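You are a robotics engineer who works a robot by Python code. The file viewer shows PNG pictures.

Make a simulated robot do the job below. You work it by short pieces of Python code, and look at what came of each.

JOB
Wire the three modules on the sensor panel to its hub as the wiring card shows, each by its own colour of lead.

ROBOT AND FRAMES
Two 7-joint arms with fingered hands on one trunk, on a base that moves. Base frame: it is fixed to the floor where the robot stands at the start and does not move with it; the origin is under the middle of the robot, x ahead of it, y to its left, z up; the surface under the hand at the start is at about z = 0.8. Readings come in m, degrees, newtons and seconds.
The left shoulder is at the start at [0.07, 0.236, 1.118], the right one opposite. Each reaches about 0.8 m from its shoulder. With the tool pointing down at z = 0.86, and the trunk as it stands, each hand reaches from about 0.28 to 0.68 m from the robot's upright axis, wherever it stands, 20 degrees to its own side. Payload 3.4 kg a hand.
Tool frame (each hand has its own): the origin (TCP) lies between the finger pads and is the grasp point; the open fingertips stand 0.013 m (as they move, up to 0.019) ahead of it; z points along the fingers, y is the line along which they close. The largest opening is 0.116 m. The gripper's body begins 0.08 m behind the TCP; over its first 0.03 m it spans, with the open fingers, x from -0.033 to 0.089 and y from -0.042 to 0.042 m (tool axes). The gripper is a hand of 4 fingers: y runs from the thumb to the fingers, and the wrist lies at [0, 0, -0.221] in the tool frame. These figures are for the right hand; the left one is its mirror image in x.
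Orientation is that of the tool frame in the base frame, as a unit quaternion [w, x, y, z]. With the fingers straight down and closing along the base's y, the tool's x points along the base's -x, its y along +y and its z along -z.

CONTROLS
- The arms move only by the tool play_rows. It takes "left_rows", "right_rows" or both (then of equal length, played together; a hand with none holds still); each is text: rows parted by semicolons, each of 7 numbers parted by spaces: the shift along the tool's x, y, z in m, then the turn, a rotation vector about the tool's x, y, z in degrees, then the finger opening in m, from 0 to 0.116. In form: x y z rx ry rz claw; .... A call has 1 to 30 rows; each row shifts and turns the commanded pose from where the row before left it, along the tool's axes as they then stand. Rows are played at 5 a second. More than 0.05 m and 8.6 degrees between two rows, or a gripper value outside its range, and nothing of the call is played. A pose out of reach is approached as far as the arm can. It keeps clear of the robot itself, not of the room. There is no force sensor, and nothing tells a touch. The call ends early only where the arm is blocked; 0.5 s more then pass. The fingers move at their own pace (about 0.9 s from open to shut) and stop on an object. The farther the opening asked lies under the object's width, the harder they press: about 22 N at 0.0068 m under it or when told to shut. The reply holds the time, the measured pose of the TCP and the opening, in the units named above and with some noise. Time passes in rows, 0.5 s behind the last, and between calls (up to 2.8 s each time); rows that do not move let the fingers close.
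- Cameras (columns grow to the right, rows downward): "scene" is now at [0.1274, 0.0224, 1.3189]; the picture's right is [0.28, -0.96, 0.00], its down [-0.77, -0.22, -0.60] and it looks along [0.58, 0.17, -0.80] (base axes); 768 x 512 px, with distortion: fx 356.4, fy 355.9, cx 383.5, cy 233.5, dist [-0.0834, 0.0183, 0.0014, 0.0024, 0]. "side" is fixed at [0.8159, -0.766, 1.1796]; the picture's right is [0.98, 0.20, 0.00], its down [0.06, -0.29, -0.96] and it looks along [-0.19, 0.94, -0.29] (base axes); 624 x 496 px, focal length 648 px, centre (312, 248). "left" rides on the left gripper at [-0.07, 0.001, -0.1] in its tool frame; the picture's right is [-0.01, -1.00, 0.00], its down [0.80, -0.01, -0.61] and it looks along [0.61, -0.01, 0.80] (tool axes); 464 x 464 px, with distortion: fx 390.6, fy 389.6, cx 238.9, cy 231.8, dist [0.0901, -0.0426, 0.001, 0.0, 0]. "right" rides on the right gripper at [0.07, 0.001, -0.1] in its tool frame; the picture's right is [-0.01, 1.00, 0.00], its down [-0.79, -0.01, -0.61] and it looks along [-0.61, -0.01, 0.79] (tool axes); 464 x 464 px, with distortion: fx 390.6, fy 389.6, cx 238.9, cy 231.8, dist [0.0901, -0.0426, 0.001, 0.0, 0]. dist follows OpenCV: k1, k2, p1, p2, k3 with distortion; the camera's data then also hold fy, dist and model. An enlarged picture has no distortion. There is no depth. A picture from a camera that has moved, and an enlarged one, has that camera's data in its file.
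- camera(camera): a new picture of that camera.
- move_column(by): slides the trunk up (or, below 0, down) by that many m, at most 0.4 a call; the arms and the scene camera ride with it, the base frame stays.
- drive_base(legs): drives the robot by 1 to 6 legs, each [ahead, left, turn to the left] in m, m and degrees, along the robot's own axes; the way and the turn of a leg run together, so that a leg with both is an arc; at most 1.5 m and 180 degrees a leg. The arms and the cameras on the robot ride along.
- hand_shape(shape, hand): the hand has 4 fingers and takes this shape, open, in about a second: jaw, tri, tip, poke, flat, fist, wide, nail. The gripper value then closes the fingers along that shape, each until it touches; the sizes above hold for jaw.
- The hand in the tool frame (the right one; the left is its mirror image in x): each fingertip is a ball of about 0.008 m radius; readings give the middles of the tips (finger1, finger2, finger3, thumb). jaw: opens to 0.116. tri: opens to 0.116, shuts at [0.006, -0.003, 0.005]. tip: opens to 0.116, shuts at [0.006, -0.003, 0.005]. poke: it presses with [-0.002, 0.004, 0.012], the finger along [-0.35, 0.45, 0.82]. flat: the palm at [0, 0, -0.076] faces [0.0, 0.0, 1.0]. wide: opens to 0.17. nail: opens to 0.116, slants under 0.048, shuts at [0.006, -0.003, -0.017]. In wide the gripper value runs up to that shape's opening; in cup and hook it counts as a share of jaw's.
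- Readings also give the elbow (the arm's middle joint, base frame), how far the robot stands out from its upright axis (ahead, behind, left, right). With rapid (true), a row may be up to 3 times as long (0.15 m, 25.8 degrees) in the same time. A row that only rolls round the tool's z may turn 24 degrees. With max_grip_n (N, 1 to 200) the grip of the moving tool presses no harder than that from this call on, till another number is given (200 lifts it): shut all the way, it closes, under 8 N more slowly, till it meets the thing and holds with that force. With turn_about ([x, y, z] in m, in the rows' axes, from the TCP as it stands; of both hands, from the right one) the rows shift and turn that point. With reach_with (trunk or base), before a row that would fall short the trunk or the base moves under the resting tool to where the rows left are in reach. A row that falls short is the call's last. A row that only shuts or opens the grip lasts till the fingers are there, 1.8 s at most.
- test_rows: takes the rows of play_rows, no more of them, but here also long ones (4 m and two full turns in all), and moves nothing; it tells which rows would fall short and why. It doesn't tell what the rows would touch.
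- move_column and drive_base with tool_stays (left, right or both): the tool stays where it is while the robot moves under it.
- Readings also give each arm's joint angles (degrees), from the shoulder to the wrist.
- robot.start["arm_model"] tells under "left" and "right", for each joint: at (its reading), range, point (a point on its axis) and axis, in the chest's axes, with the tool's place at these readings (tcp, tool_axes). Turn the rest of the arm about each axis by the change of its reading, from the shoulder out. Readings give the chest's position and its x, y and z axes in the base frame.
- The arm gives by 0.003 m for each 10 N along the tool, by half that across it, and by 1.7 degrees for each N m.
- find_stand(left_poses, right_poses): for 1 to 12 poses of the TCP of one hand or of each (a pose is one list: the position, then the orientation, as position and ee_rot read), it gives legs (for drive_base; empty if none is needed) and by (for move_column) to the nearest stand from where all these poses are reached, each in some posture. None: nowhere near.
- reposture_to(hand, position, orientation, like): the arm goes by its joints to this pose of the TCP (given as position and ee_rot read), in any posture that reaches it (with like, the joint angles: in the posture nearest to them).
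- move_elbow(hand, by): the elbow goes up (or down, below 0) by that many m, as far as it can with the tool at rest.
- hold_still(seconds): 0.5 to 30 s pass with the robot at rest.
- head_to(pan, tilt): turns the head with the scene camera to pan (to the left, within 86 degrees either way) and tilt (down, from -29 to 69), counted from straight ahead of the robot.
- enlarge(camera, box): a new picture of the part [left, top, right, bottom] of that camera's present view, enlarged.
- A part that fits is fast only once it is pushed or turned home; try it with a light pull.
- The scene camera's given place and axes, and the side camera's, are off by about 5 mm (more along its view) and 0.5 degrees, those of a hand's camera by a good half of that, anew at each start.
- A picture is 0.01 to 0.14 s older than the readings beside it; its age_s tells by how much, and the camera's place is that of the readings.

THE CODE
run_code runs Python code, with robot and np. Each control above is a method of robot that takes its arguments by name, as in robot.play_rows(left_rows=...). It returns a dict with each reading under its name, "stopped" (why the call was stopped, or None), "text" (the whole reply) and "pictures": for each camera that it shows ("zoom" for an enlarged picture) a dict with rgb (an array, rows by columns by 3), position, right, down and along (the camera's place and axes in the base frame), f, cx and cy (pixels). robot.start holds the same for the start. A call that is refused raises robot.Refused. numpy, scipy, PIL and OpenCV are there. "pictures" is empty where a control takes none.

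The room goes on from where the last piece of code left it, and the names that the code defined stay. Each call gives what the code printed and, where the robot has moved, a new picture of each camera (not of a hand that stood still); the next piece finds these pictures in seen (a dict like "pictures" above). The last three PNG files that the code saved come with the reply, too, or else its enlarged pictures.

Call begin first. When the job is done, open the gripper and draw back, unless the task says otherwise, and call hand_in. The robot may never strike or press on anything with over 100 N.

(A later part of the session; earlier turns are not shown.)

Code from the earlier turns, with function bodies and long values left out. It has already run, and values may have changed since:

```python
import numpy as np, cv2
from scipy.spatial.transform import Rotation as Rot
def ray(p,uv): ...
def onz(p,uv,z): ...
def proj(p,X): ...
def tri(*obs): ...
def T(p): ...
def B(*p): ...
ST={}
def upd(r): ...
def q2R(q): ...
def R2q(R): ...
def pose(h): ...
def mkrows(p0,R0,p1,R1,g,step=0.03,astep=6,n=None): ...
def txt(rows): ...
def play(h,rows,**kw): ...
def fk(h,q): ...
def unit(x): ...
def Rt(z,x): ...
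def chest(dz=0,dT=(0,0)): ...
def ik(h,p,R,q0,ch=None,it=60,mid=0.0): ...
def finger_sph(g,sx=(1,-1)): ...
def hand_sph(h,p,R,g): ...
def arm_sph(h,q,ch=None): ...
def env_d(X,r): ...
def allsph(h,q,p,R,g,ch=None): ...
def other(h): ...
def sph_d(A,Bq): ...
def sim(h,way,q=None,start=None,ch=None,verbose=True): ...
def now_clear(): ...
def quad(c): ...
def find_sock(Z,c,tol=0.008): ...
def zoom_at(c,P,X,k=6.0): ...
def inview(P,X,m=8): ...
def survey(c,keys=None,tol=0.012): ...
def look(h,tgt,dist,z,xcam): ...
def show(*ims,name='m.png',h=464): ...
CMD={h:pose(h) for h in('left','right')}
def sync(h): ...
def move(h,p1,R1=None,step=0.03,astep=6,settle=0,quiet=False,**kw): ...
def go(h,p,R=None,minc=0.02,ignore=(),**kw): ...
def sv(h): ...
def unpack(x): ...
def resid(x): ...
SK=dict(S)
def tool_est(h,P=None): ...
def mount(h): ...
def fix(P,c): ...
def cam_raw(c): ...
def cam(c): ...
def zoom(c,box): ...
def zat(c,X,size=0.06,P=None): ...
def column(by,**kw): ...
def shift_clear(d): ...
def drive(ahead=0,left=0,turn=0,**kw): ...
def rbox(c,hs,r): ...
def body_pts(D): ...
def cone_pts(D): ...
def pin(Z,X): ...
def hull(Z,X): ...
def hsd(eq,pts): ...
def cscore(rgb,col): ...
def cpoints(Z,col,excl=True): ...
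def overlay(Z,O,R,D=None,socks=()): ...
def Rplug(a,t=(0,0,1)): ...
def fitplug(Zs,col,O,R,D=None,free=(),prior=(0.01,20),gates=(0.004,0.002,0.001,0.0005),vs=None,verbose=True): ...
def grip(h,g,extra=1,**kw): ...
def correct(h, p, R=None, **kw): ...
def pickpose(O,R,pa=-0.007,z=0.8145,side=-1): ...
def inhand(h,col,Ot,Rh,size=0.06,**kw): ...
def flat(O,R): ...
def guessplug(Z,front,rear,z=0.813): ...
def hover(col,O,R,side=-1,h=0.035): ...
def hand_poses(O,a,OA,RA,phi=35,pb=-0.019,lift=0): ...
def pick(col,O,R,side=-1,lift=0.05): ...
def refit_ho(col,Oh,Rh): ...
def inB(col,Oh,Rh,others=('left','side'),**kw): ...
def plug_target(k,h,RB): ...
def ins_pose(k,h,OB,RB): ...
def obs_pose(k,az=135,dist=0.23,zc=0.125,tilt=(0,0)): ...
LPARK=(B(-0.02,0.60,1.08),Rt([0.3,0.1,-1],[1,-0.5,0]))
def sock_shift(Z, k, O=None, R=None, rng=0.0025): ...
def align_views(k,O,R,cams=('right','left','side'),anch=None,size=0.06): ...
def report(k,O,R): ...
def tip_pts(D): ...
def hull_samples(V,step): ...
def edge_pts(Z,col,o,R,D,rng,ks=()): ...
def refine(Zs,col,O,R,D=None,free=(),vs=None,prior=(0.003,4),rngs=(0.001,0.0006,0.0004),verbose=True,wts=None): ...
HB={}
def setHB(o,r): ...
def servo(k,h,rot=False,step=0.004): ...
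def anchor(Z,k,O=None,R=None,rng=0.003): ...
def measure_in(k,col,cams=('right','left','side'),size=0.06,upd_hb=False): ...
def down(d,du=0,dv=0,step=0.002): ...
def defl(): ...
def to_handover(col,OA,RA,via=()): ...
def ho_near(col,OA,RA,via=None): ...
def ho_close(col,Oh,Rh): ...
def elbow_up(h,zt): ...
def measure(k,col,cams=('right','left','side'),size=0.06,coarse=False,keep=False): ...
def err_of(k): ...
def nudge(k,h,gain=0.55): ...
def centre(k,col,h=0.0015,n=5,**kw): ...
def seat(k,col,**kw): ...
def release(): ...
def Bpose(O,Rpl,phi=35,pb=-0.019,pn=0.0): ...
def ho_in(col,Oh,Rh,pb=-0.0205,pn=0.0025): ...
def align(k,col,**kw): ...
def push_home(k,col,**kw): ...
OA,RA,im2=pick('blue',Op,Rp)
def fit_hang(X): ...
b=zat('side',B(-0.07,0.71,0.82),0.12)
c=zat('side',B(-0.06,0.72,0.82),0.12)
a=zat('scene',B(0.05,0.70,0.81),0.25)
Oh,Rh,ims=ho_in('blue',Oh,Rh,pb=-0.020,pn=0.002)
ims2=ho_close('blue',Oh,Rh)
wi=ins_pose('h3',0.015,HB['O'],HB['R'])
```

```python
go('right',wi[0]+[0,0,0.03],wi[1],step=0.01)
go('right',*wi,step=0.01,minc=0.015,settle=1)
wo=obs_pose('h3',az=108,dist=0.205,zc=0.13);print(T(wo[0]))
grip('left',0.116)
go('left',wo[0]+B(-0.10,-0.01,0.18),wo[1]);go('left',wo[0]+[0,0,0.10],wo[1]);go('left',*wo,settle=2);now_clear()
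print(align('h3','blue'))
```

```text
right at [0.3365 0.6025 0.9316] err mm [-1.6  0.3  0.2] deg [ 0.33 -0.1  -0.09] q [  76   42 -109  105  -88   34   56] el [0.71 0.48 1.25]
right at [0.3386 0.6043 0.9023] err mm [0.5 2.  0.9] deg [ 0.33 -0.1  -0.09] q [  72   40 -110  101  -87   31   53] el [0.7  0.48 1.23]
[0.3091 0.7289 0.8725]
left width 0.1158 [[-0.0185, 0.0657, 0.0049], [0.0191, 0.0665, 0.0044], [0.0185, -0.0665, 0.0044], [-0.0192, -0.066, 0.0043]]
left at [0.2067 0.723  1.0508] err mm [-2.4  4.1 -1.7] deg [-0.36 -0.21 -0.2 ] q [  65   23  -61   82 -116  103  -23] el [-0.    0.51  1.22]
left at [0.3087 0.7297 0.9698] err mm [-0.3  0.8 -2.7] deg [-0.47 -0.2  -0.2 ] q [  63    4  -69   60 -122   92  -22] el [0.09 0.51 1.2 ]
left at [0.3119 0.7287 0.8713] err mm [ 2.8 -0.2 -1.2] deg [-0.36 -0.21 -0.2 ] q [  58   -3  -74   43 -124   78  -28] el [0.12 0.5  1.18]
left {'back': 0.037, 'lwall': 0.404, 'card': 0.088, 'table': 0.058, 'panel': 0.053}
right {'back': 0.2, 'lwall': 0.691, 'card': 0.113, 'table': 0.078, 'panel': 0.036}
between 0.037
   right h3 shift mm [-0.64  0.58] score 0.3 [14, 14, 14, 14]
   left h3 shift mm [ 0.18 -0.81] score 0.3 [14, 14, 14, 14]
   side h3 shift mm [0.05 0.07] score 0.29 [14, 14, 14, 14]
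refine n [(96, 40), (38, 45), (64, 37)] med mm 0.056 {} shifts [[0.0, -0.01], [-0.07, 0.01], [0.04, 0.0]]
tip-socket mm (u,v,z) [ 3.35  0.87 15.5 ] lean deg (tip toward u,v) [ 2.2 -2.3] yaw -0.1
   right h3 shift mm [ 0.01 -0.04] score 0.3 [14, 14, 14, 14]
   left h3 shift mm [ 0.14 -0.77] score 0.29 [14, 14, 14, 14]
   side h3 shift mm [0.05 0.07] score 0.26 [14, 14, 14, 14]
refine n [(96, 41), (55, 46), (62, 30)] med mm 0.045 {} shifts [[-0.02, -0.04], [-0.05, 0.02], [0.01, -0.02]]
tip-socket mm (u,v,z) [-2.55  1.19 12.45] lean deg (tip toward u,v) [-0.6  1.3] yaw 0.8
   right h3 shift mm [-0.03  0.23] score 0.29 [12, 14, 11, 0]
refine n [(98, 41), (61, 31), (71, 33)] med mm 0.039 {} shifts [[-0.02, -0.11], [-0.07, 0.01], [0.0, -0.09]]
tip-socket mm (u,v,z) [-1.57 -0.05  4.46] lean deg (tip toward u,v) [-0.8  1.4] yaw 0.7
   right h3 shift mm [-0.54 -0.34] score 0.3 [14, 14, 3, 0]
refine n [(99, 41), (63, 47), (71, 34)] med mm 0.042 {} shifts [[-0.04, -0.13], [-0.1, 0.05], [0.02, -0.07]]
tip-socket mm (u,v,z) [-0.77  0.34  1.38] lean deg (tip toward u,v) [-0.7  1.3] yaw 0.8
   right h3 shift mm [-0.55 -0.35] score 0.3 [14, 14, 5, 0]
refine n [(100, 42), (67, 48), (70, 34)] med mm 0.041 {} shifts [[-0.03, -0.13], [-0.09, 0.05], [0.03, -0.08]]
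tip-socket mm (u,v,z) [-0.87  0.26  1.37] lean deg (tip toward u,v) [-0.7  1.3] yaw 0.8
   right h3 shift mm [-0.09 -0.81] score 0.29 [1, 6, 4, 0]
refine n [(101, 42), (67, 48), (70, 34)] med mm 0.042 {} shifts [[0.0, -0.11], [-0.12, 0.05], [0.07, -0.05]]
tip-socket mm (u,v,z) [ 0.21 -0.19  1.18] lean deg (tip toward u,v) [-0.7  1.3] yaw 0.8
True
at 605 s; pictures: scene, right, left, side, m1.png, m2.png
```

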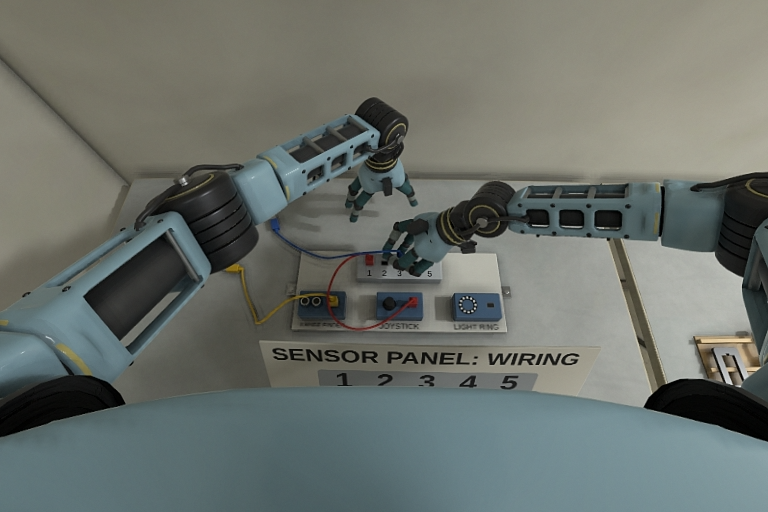

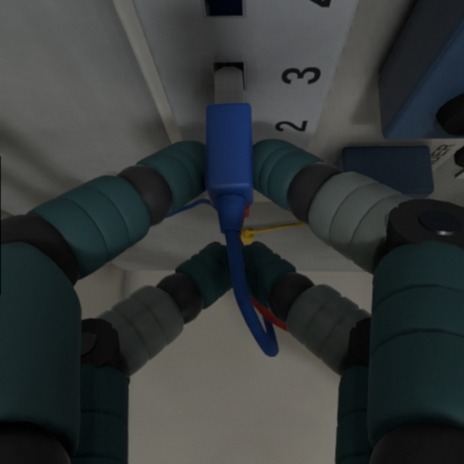

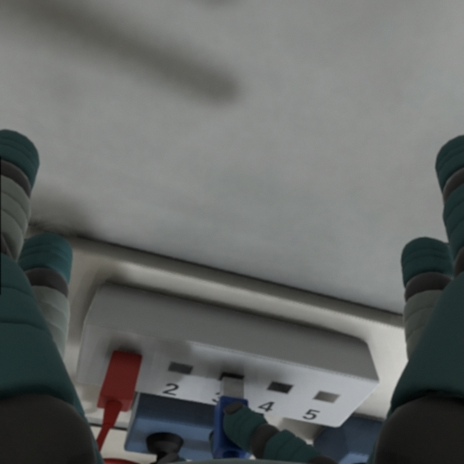

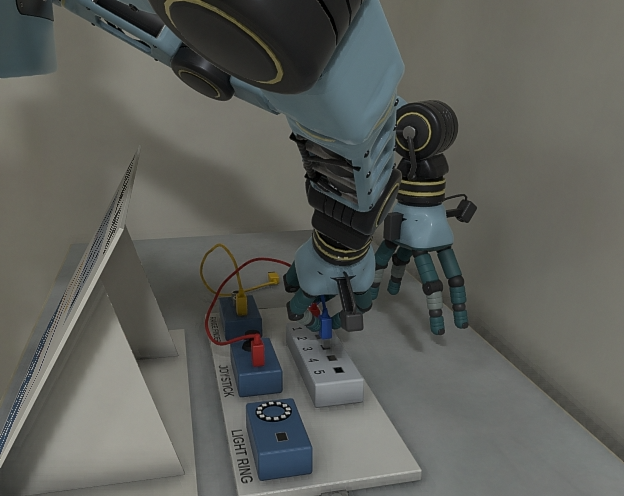

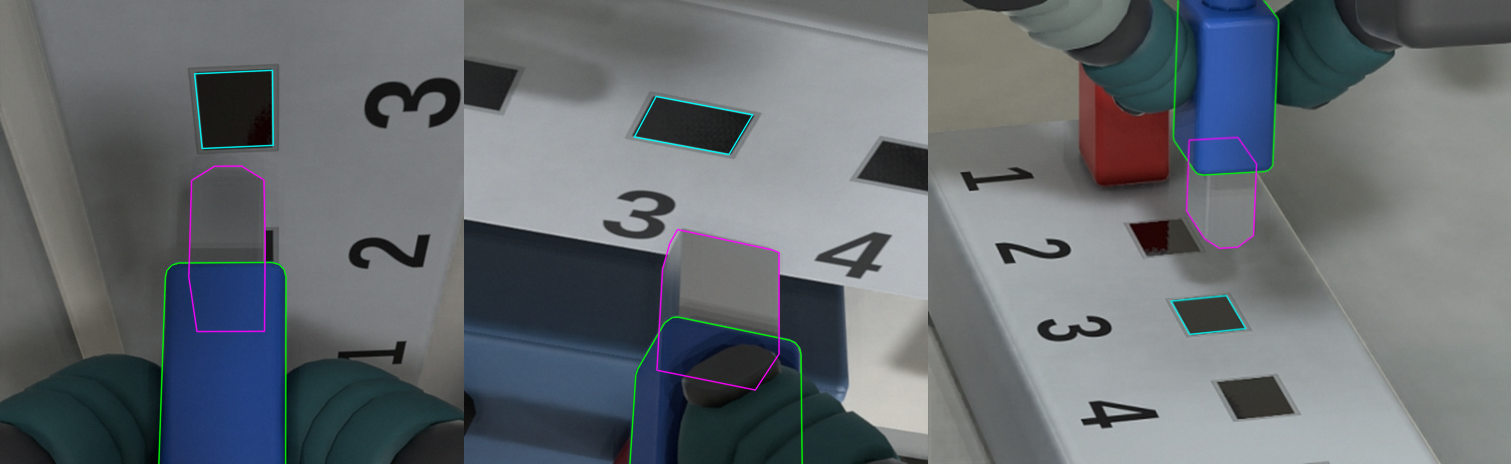

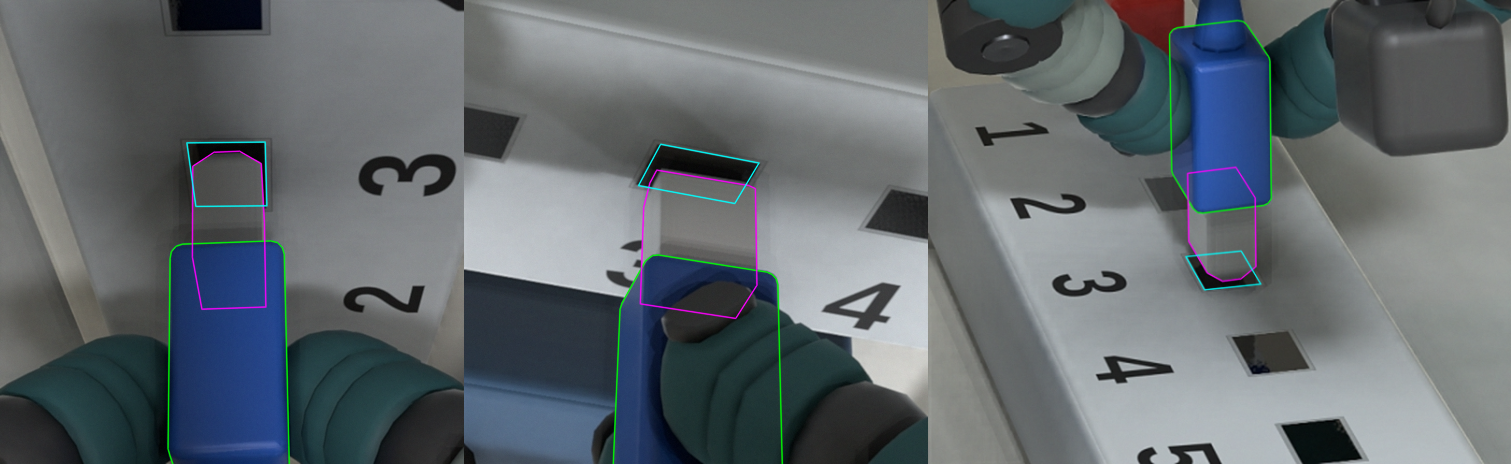

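```python
ok=push_home('h3','blue');print(ok)
if ok: ok=seat('h3','blue');print(ok)
show(*HB['ims'])
```

```text
refine n [(116, 2), (73, 21), (72, 2)] med mm 0.041 {} shifts [[0.74, 1.05], [-0.13, 0.09], [0.03, 0.03]]
tip-socket mm (u,v,z) [-0.23  0.   -2.71] lean deg (tip toward u,v) [-1.8  2.2] yaw 1.1
  slip in hand mm [-1.2 -0.3  0.1] cmd-meas mm [-0.5 -2.5 -0.2]
  lag mm 0.6
refine n [(114, 15), (65, 21), (72, 2)] med mm 0.047 {} shifts [[0.16, -0.42], [-0.37, -0.18], [0.0, -0.01]]
tip-socket mm (u,v,z) [-0.39  0.07 -4.29] lean deg (tip toward u,v) [0.5 2.1] yaw 1.1
  slip in hand mm [ 0.7  0.2 -0.7] cmd-meas mm [ 1.4 -1.5 -2.4]
  lag mm 2.0
refine n [(116, 15), (58, 20), (72, 2)] med mm 0.043 {} shifts [[-0.52, -0.24], [-0.33, -0.14], [-0.0, -0.01]]
tip-socket mm (u,v,z) [-0.3   0.03 -7.06] lean deg (tip toward u,v) [-0.   0.1] yaw 0.2
  slip in hand mm [ 0.7  0.3 -0.7] cmd-meas mm [ 1.4 -1.3 -2.6]
  lag mm 2.3
refine n [(116, 7), (32, 16), (71, 12)] med mm 0.065 {} shifts [[0.24, -0.0], [-0.15, 0.12], [0.02, 0.02]]
tip-socket mm (u,v,z) [-1.15  0.23 -8.63] lean deg (tip toward u,v) [-1.8 -0.7] yaw -0.2
  slip in hand mm [-0.5 -0.6 -0.4] cmd-meas mm [ 1.4 -2.6 -3.8]
  lag mm 3.7
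refine n [(114, 13), (48, 20), (72, 12)] med mm 0.055 {} shifts [[0.93, 0.04], [0.03, -0.17], [0.01, -0.02]]
tip-socket mm (u,v,z) [ -0.6    0.14 -12.29] lean deg (tip toward u,v) [-0.9  0.1] yaw 0.1
  slip in hand mm [-0.5 -1.  -0.5] cmd-meas mm [ 1.2 -2.9 -3.2]
  lag mm 3.0
refine n [(114, 13), (75, 18), (72, 11)] med mm 0.046 {} shifts [[0.02, 0.53], [0.28, -0.43], [-0.04, -0.04]]
tip-socket mm (u,v,z) [ -1.15   0.05 -12.85] lean deg (tip toward u,v) [-3.3  0.6] yaw 0.3
  slip in hand mm [-1.6  0.2  0.5] cmd-meas mm [ 0.6 -1.5 -4.7]
  lag mm 5.5
True
refine n [(113, 13), (55, 17), (72, 11)] med mm 0.073 {} shifts [[-0.44, 0.58], [-0.01, -0.32], [-0.03, -0.02]]
tip-socket mm (u,v,z) [ -1.25   0.18 -13.28] lean deg (tip toward u,v) [-1.8  0.3] yaw -0.1
  slip in hand mm [-0.5  0.5  0.9] cmd-meas mm [ 0.4 -1.4 -4.9]
refine n [(114, 11), (77, 20), (71, 11)] med mm 0.053 {} shifts [[0.41, 0.06], [-0.08, -0.28], [-0.02, -0.01]]
tip-socket mm (u,v,z) [ -0.62   0.09 -13.15] lean deg (tip toward u,v) [0.3 0. ] yaw 0.1
  slip in hand mm [ 0.8 -0.6 -1.2] cmd-meas mm [-0.5 -2.5  0.4]
refine n [(113, 13), (43, 20), (71, 11)] med mm 0.047 {} shifts [[0.21, 0.42], [0.19, -0.38], [-0.03, -0.04]]
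tip-socket mm (u,v,z) [ -1.     0.14 -13.21] lean deg (tip toward u,v) [ 1.1 -0.3] yaw -0.4
  slip in hand mm [ 0.2 -0.5  0.1] cmd-meas mm [ 1.5 -2.5 -4.7]
depth pressed/pulled/pressed mm [-13.28 -13.15 -13.21]
True
at 615 s; pictures: scene, right, side, m.png
```

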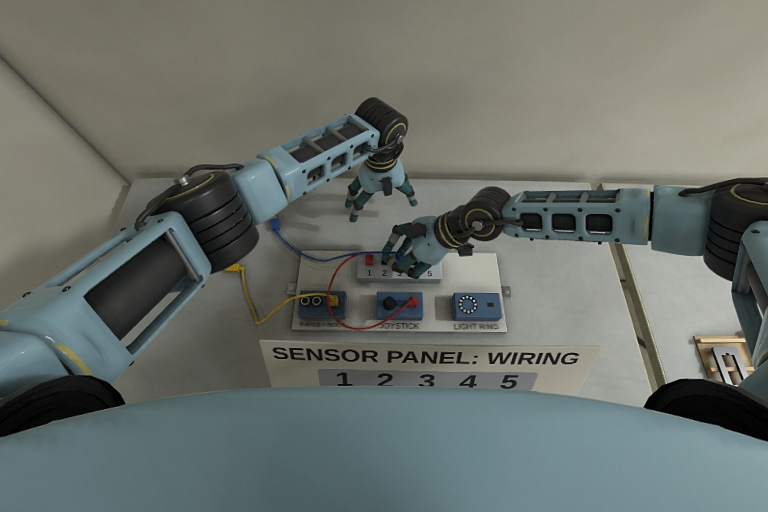

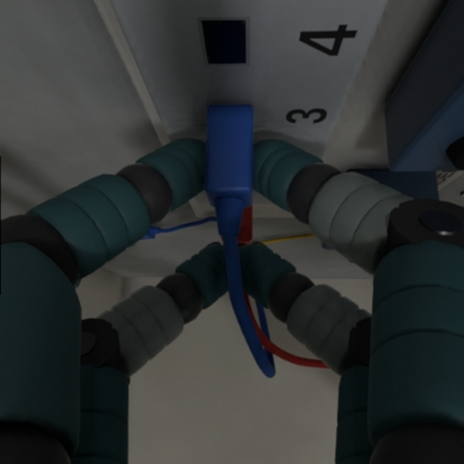

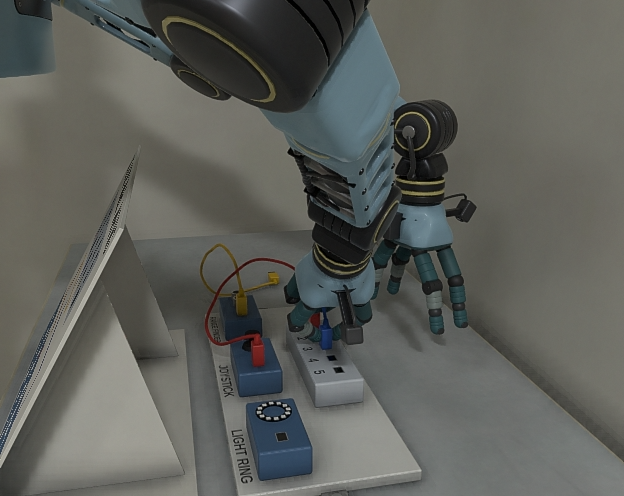

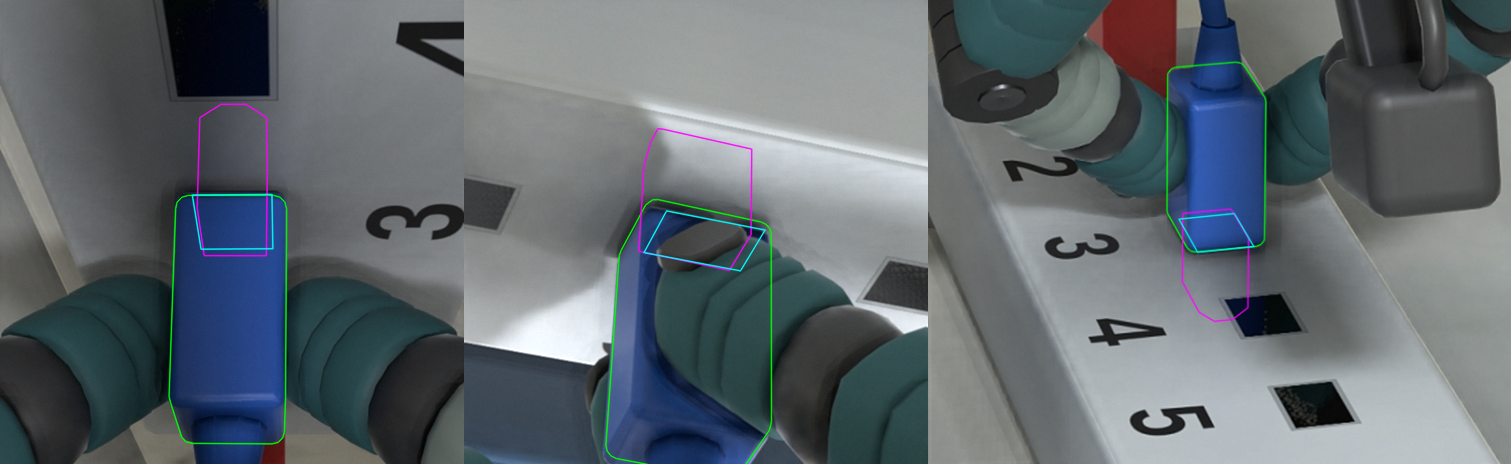

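```python
release()
Z=zat('side',SK['h3']+[0,0,0.015],0.08);Z2=zat('left',SK['h3']+[0,0,0.01],0.06);show(Z,Z2,name='m1.png')
go('left',CMD['left'][0]+B(0,-0.005,0.19))
go('right',B(0.60,0.60,1.12))
grip('left',0.032)
go('left',B(-0.05,0.62,1.12),Rt([0,0,-1],[1,-0.4,0]))
Z=zat('side',B(0.25,0.58,0.88),0.22);Z2=zat('scene',B(0.18,0.60,0.86),0.3);show(Z,Z2,h=512)
```

```text
right width 0.0401 [[0.0187, 0.0282, 0.0055], [-0.019, 0.0271, 0.0045], [-0.0191, -0.0284, 0.0042], [0.0186, -0.0279, 0.0045]]
right at [0.3553 0.6021 0.896 ] err mm [-0.9  3.1  1.6] deg [0.01 0.18 0.05] q [  69   44 -109  102  -87   28   48] el [0.72 0.47 1.23]
right at [0.4063 0.5992 0.9599] err mm [0.8 1.7 2.6] deg [0.01 0.18 0.05] q [  76   57 -108  113  -81   35   42] el [0.77 0.44 1.26]
left at [0.3088 0.724  1.0631] err mm [-0.3  0.1  0.6] deg [-0.25 -0.33 -0.2 ] q [  70    6  -65   69 -117  103  -17] el [0.08 0.53 1.23]
right at [0.6001 0.6005 1.1229] err mm [0.1 0.5 2.9] deg [ 0.17  0.2  -0.27] q [ 88  90 -90 112 -55  73  17] el [0.83 0.3  1.31]
left width 0.0315 [[-0.0189, 0.0236, 0.0048], [0.0195, 0.0239, 0.0053], [0.0189, -0.0245, 0.0055], [-0.019, -0.0237, 0.0055]]
left at [-0.0509  0.6227  1.1191] err mm [-0.9  2.7 -0.9] deg [-0.08 -0.4  -0.17] q [ 64  77 -55 109 -92 100   8] el [-0.18  0.35  1.29]
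at 630 s; pictures: scene, right, left, side, m1.png, m.png
```

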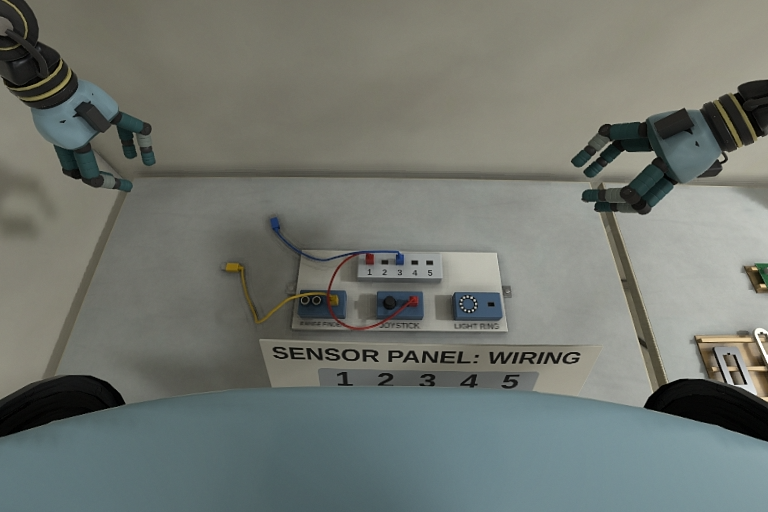

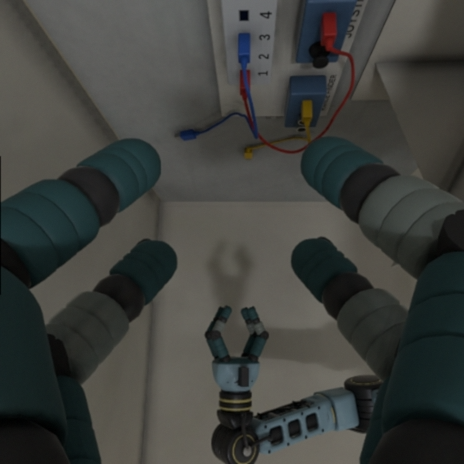

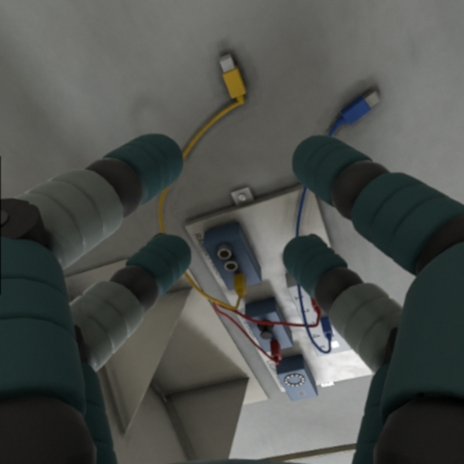

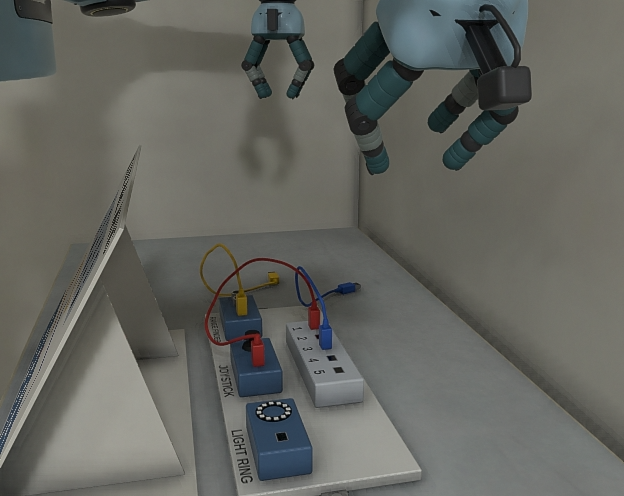

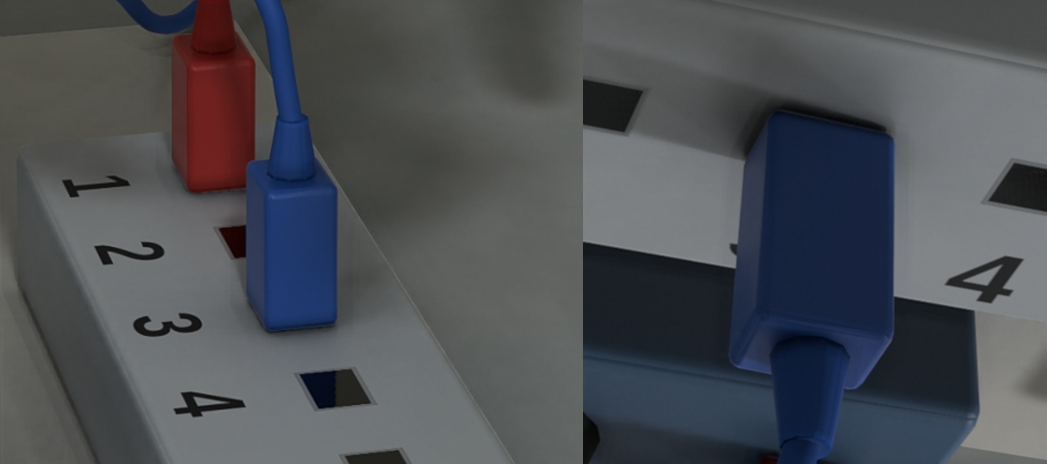

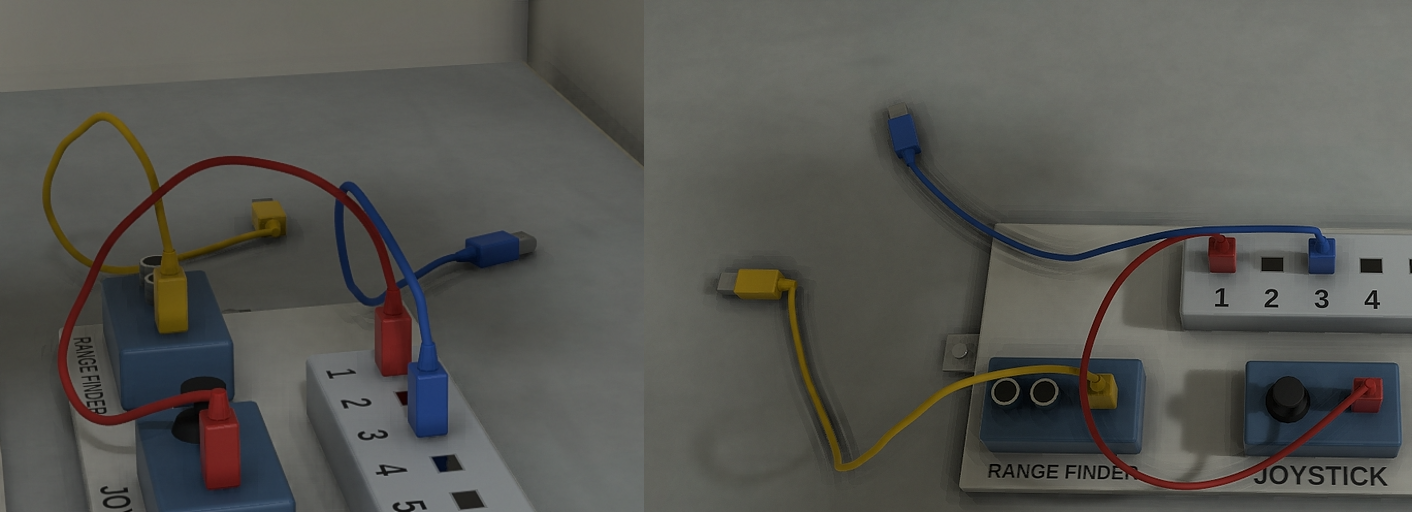

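```python
Op,Rp=guessplug(Z2,(737-644,280),(779-644,280))
Zy=zat('scene',Op,0.12);Zs=zat('side',Op,0.08)
Op,Rp,_,Zc=fitplug([Zy,Zs],'yellow',Op,Rp,vs=[0.0015,0.001]);print(T(Op),T(Rp[:,0]),T(Rp[:,2]))
im0=[overlay(z,Op,Rp) for z in Zc]
pg,Rg=pickpose(*flat(Op,Rp),side=1)
q,e,b=sim('left',[(pg+[0,0,0.15],Rg),(pg,Rg)]);assert e<0.003
go('left',pg+[0,0,0.15],Rg)
(Op,Rp),im=hover('yellow',*flat(Op,Rp),side=1,h=0.02);show(*im0,im);now_clear()
```

```text
fit n [138, 134] rms mm 0.119 {} shifts mm [[-0.3, 0.0], [-0.7, -1.2]]
[-0.0166  0.5997  0.8085] [-0.9998  0.0194 -0.0088] [-0.0088 -0.0013  1.    ]
sim left err 0.0000 q [  38.   61.  -74.   90. -116.   61.   31.] {'back': 0.178, 'lwall': 0.14, 'card': 0.206, 'table': 0.001, 'panel': 0.126, 'other': 0.352}
left at [-0.0298  0.5997  0.9619] err mm [-1.2 -0.3 -2.6] deg [-0.39 -0.24 -0.45] q [  47   76  -65  111 -105   78   33] el [-0.18  0.34  1.26]
left at [-0.0286  0.5976  0.83  ] err mm [ 0.1 -2.4 -4.5] deg [-0.39 -0.24 -0.45] q [  40   64  -74   94 -114   62   31] el [-0.15  0.36  1.2 ]
fit n [204] rms mm 0.112 {} shifts mm [[-0.0, 0.0]]
plug [-0.0175  0.6001  0.8066] a [-0.9996  0.0132 -0.0249] t [-0.025  -0.0048  0.9997]
left {'back': 0.204, 'lwall': 0.168, 'card': 0.208, 'table': 0.017, 'panel': 0.127}
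right {'back': 0.202, 'lwall': 0.874, 'card': 0.158, 'table': 0.298, 'panel': 0.266}
between 0.352
at 634 s; pictures: scene, left, side, m.png
```

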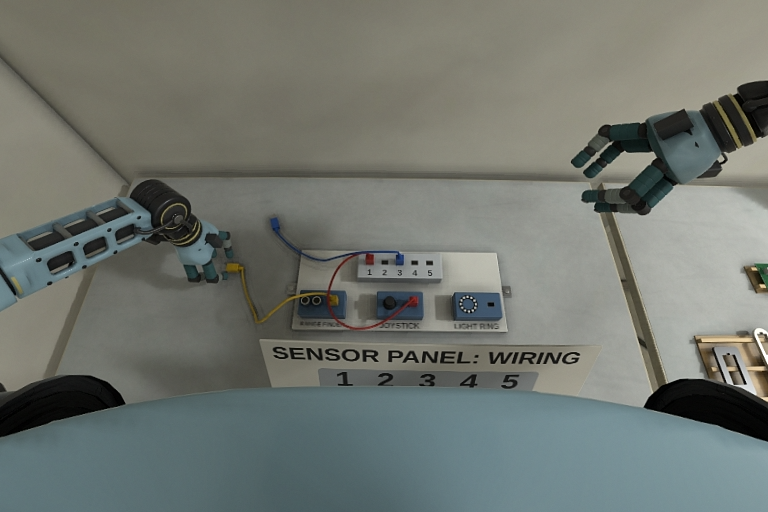

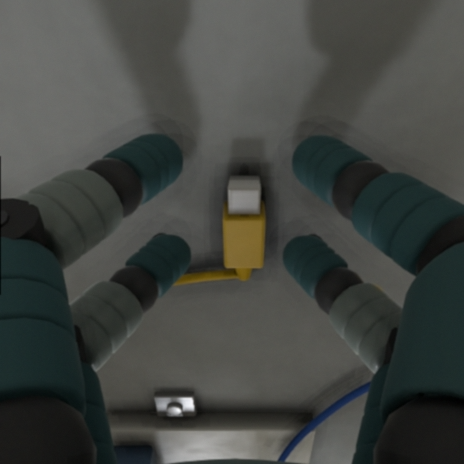

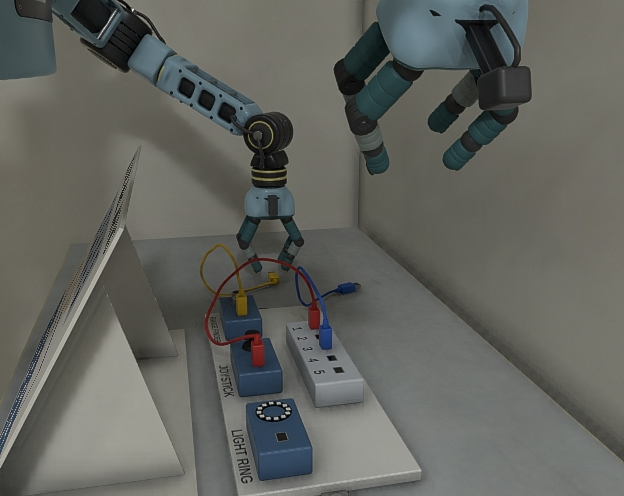

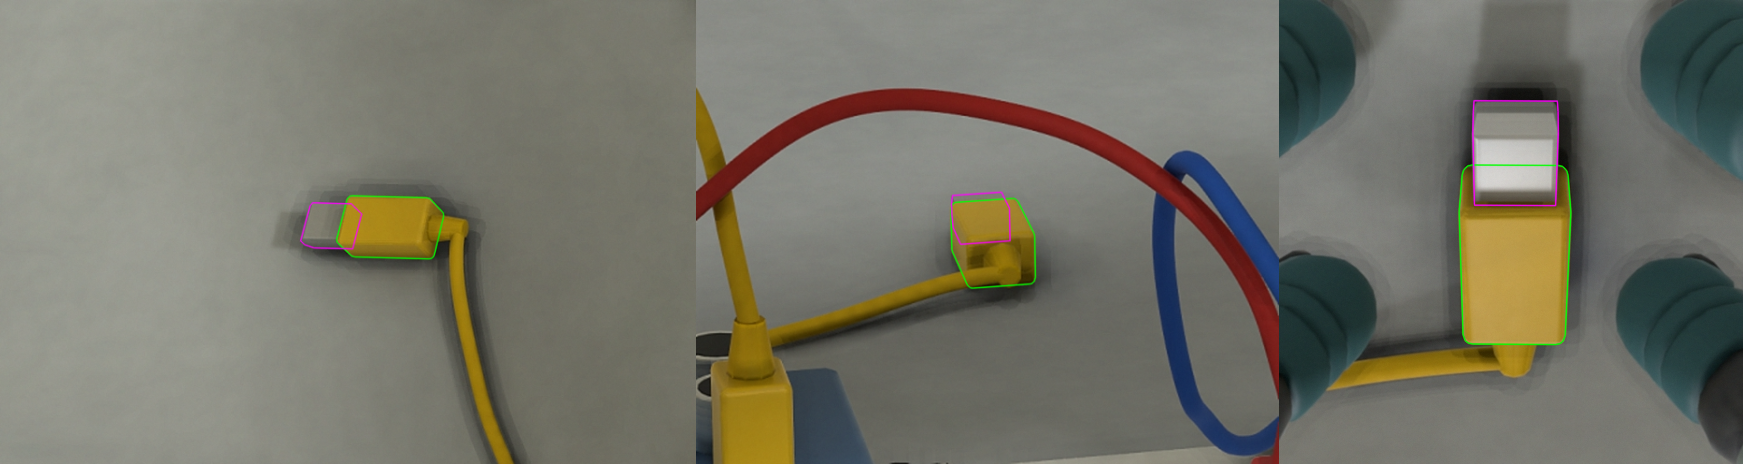

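```python
OA,RA,im=pick('yellow',Op,Rp,side=1);print(OA,RA[:,0],RA[:,2],ST['left_gripper_width']);show(im,name='m1.png')
assert 0.011<ST['left_gripper_width']<0.017
HO=dict(O=(0.15,0.68,1.06),a=(-0.5,0.87),lift=-0.4)
pl,wa,wb=hand_poses(HO['O'],HO['a'],OA,RA,lift=HO['lift'])
v1=(B(0.02,0.62,1.0),CMD['left'][1]);v2=(B(0.08,0.66,1.05),Rt([0.5,0.3,-1],[0.7,-0.7,0]))
q,e,b=sim('left',[v1,v2,wa]);assert e<0.005
to_handover('yellow',OA,RA,via=[v1,v2]);now_clear()
```

```text
left now [-0.0295  0.6023  0.8299] off mm [-0.1  2.1 -0.6] deg [ 0.27 -0.17  0.08]
left now [-0.0308  0.6005  0.8208] off mm [-1.4  0.3  2.3] deg None
left width 0.0165 [[-0.0193, 0.0165, 0.0053], [0.0185, 0.0172, 0.0033], [0.0192, -0.0162, 0.0051], [-0.0198, -0.0163, 0.0048]]
left width 0.0137 [[-0.0188, 0.0038, 0.0005], [0.0195, 0.013, 0.0031], [0.0186, -0.0129, 0.0046], [-0.0197, -0.0078, 0.0011]]
left at [-0.0298  0.601   0.8634] err mm [-0.4  1.  -3.1] deg [-0.01 -0.36 -0.35] q [  41   67  -72  100 -114   66   33] el [-0.16  0.35  1.22]
fit n [81] rms mm 0.192 {} shifts mm [[-0.0, 0.0]]
[ 0.0123 -0.0008  0.0108] [-0.9773 -0.0439  0.2071] [-0.2053 -0.0419 -0.9778] 0.0137
sim left err 0.0001 q [  -5.   63.  -27.  109.    2.   23. -108.] {'back': 0.149, 'lwall': 0.134, 'card': 0.175, 'table': 0.07, 'panel': 0.13, 'other': 0.352}
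left at [0.0192 0.6198 0.9961] err mm [-0.8 -0.2 -3.9] deg [ 0.06 -0.46 -0.2 ] q [  52   68  -64  113 -106   86   41] el [-0.16  0.37  1.25]
left at [0.0772 0.6599 1.0494] err mm [-2.8 -0.1 -0.6] deg [-0.41 -0.1  -0.21] q [ 48  76 -57 115 -89  59 -14] el [-0.18  0.34  1.26]
left at [0.1345 0.6812 1.0539] err mm [ 0.   0.4 -0.9] deg [-0.16 -0.19 -0.21] q [  -6   62  -26  109   -1   24 -106] el [-0.15  0.28  1.17]
left {'back': 0.149, 'lwall': 0.165, 'card': 0.175, 'table': 0.198, 'panel': 0.16}
right {'back': 0.202, 'lwall': 0.874, 'card': 0.158, 'table': 0.298, 'panel': 0.266}
between 0.352
at 655 s; pictures: scene, left, side, m1.png
```

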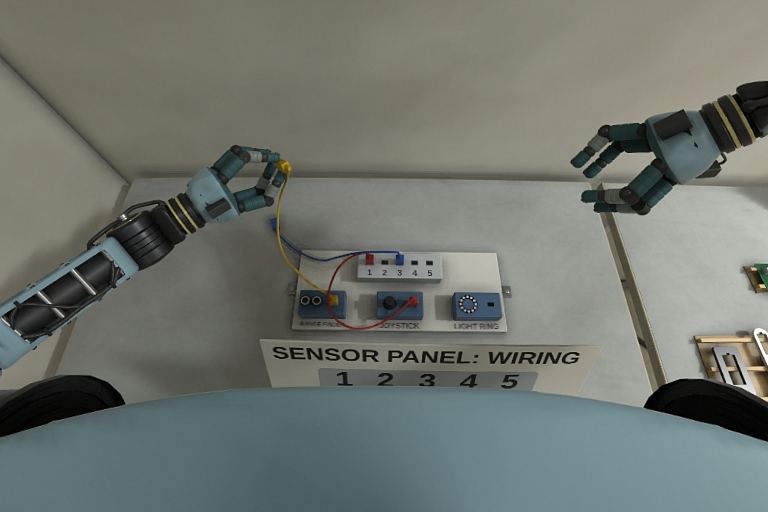

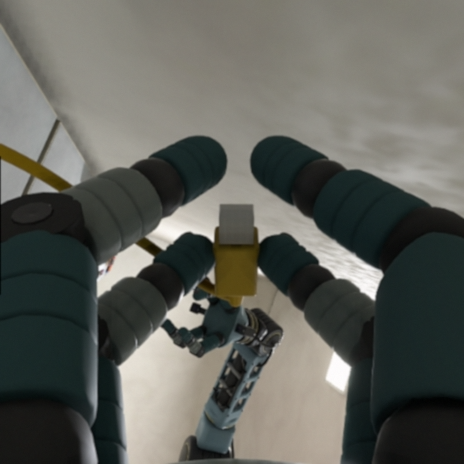

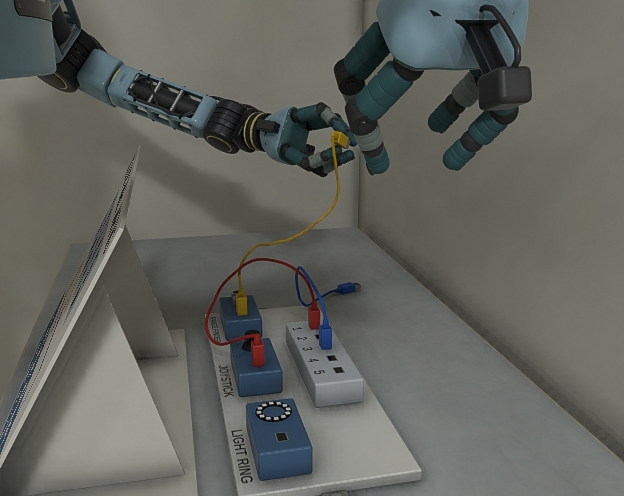

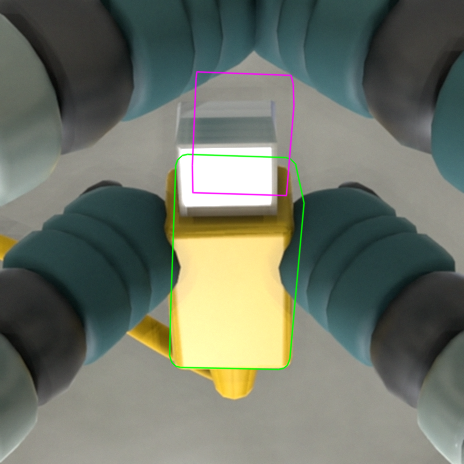

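```python
print(ST['left_gripper_width'],ST['left_fingertips'])
p,R=tool_est('left');O0=p+R@np.array([0.011,0,0.0085]);R0=R@np.array([[-1,0,0],[0,1,0],[0,0,-1.]])
Zs=[zat(c,O0-R0[:,0]*0.008,0.06) for c in('left','side','scene')]
vs=[1e-5,0.0015,0.002]
o,r,_,Zc=fitplug(Zs,'yellow',O0,R0,vs=vs,prior=(0.002,5),gates=(0.003,0.0015,0.0008))
o,r,_,Zc=refine(Zc,'yellow',o,r,vs=[1e-5,0.0007,0.0007],prior=(0.002,5),rngs=(0.0015,0.001,0.0006))
OA,RA=R.T@(o-p),R.T@r;print(OA,RA[:,0],RA[:,2]);show(*[overlay(z,o,r) for z in Zc])
```

```text
0.0097 [[-0.0191, 0.0116, 0.0042], [0.0195, 0.0153, 0.0046], [0.0191, -0.0151, 0.0054], [-0.0195, -0.0124, 0.0041]]
fit n [134, 71, 53] rms mm 0.192 {} shifts mm [[0.0, -0.0], [0.8, 0.2], [3.4, 0.3]]
refine n [(62, 40), (51, 13), (34, 0)] med mm 0.071 {} shifts [[-0.0, 0.0], [0.34, -0.13], [-1.18, -0.21]]
[0.0141 0.0005 0.011 ] [-0.9971 -0.0041 -0.0754] [ 0.0754 -0.0029 -0.9971]
at 655 s; pictures: m.png
```

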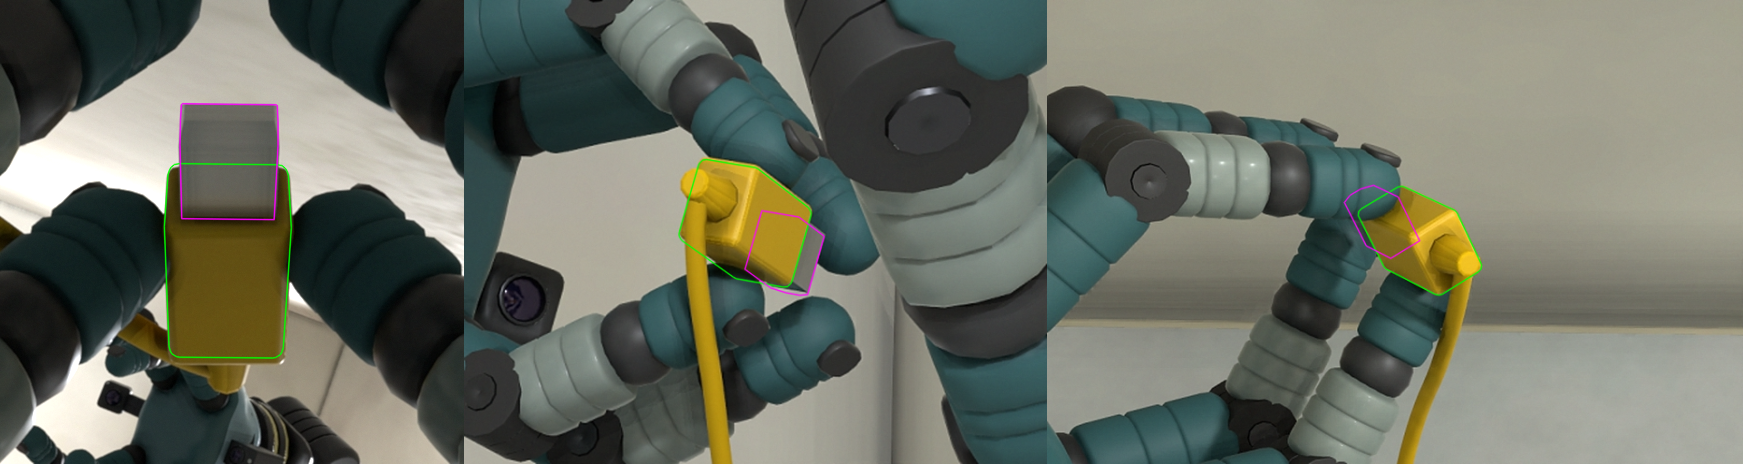

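```python
grip('left',0.002,extra=3,max_grip_n=15)
OA=np.array([0.012,0,0.009]);RA=np.array([[-1,0,0],[0,1,0],[0,0,-1.]])
to_handover('yellow',OA,RA);print(ST['left_fingertips'])
p,R=tool_est('left');Oh,Rh=p+R@OA,R@RA;PHI=42
pb_,Rb=Bpose(Oh,Rh,phi=PHI)
print('gap',round(sph_d(hand_sph('left',p,R,0.013),hand_sph('right',pb_,Rb,0.012)),4))
grip('right',0.036)
go('right',B(0.42,0.63,1.20),Rt([-0.4,0.1,-1],[0.5,1,0.]))
go('right',pb_-Rb[:,2]*0.06,Rb,settle=2)
def refit2(col,Oh,Rh,cams=('right','left','side')):
    Zs=[zat(c,Oh-Rh[:,0]*0.01,0.065) for c in cams];vs=[{'right':0.0005,'left':0.0007,'side':0.001,'scene':0.002}[c] for c in cams]
    o,r,_,Zc=fitplug(Zs,col,Oh,Rh,vs=vs,prior=(0.002,4),gates=(0.003,0.0015,0.0008))
    o,r,_,Zc=refine(Zs,col,o,r,vs=vs,prior=(0.002,4),rngs=(0.003,0.002,0.001,0.0006))
    print('moved mm',(r.T@(o-Oh)*1000).round(1),'deg',np.degrees(Rot.from_matrix(Rh.T@r).as_rotvec()).round(1))
    return o,r,[overlay(z,o,r) for z in Zc]
Oh,Rh,ims=refit_ho('yellow',Oh,Rh);show(*ims);p,R=tool_est('left');print(R.T@(Oh-p),R.T@Rh[:,0])
```

```text
left width 0.0 [[-0.0194, 0.0077, 0.0062], [0.0196, 0.0125, 0.0053], [0.0188, -0.0128, 0.0049], [-0.0194, -0.0033, 0.0059]]
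left at [0.1368 0.6846 1.0532] err mm [ 0.2 -0.6 -2.4] deg [-0.37 -0.23 -0.12] q [  8  61 -36  97  -9  41 -99] el [-0.15  0.31  1.17]
[[-0.0194, 0.0077, 0.0062], [0.0196, 0.0125, 0.0053], [0.0188, -0.0128, 0.0049], [-0.0194, -0.0033, 0.0059]]
gap 0.0044
right width 0.0351 [[0.0187, 0.0248, 0.0042], [-0.0187, 0.0249, 0.004], [-0.0188, -0.0251, 0.0045], [0.0188, -0.0257, 0.0046]]
right at [0.4175 0.6303 1.2025] err mm [-2.5  0.3  2.5] deg [ 0.21 -0.07 -0.08] q [101  54 -85 116 -74  78   0] el [0.76 0.45 1.35]
right at [0.1782 0.628  1.1153] err mm [-1.9  2.7  1.1] deg [ 0.2  -0.28 -0.12] q [ 102    1  -99   97 -104   70  -18] el [0.53 0.54 1.36]
fit n [120, 99, 76] rms mm 0.146 {} shifts mm [[0.3, 0.2], [0.2, 0.5], [-0.4, 0.6]]
moved mm [ 0.2 -0.5  1.6] deg [ 0.4 -5.7 -0.4]
[0.013  0.0004 0.0077] [-0.9949 -0.0083 -0.1   ]
at 665 s; pictures: scene, right, left, side, m.png
```

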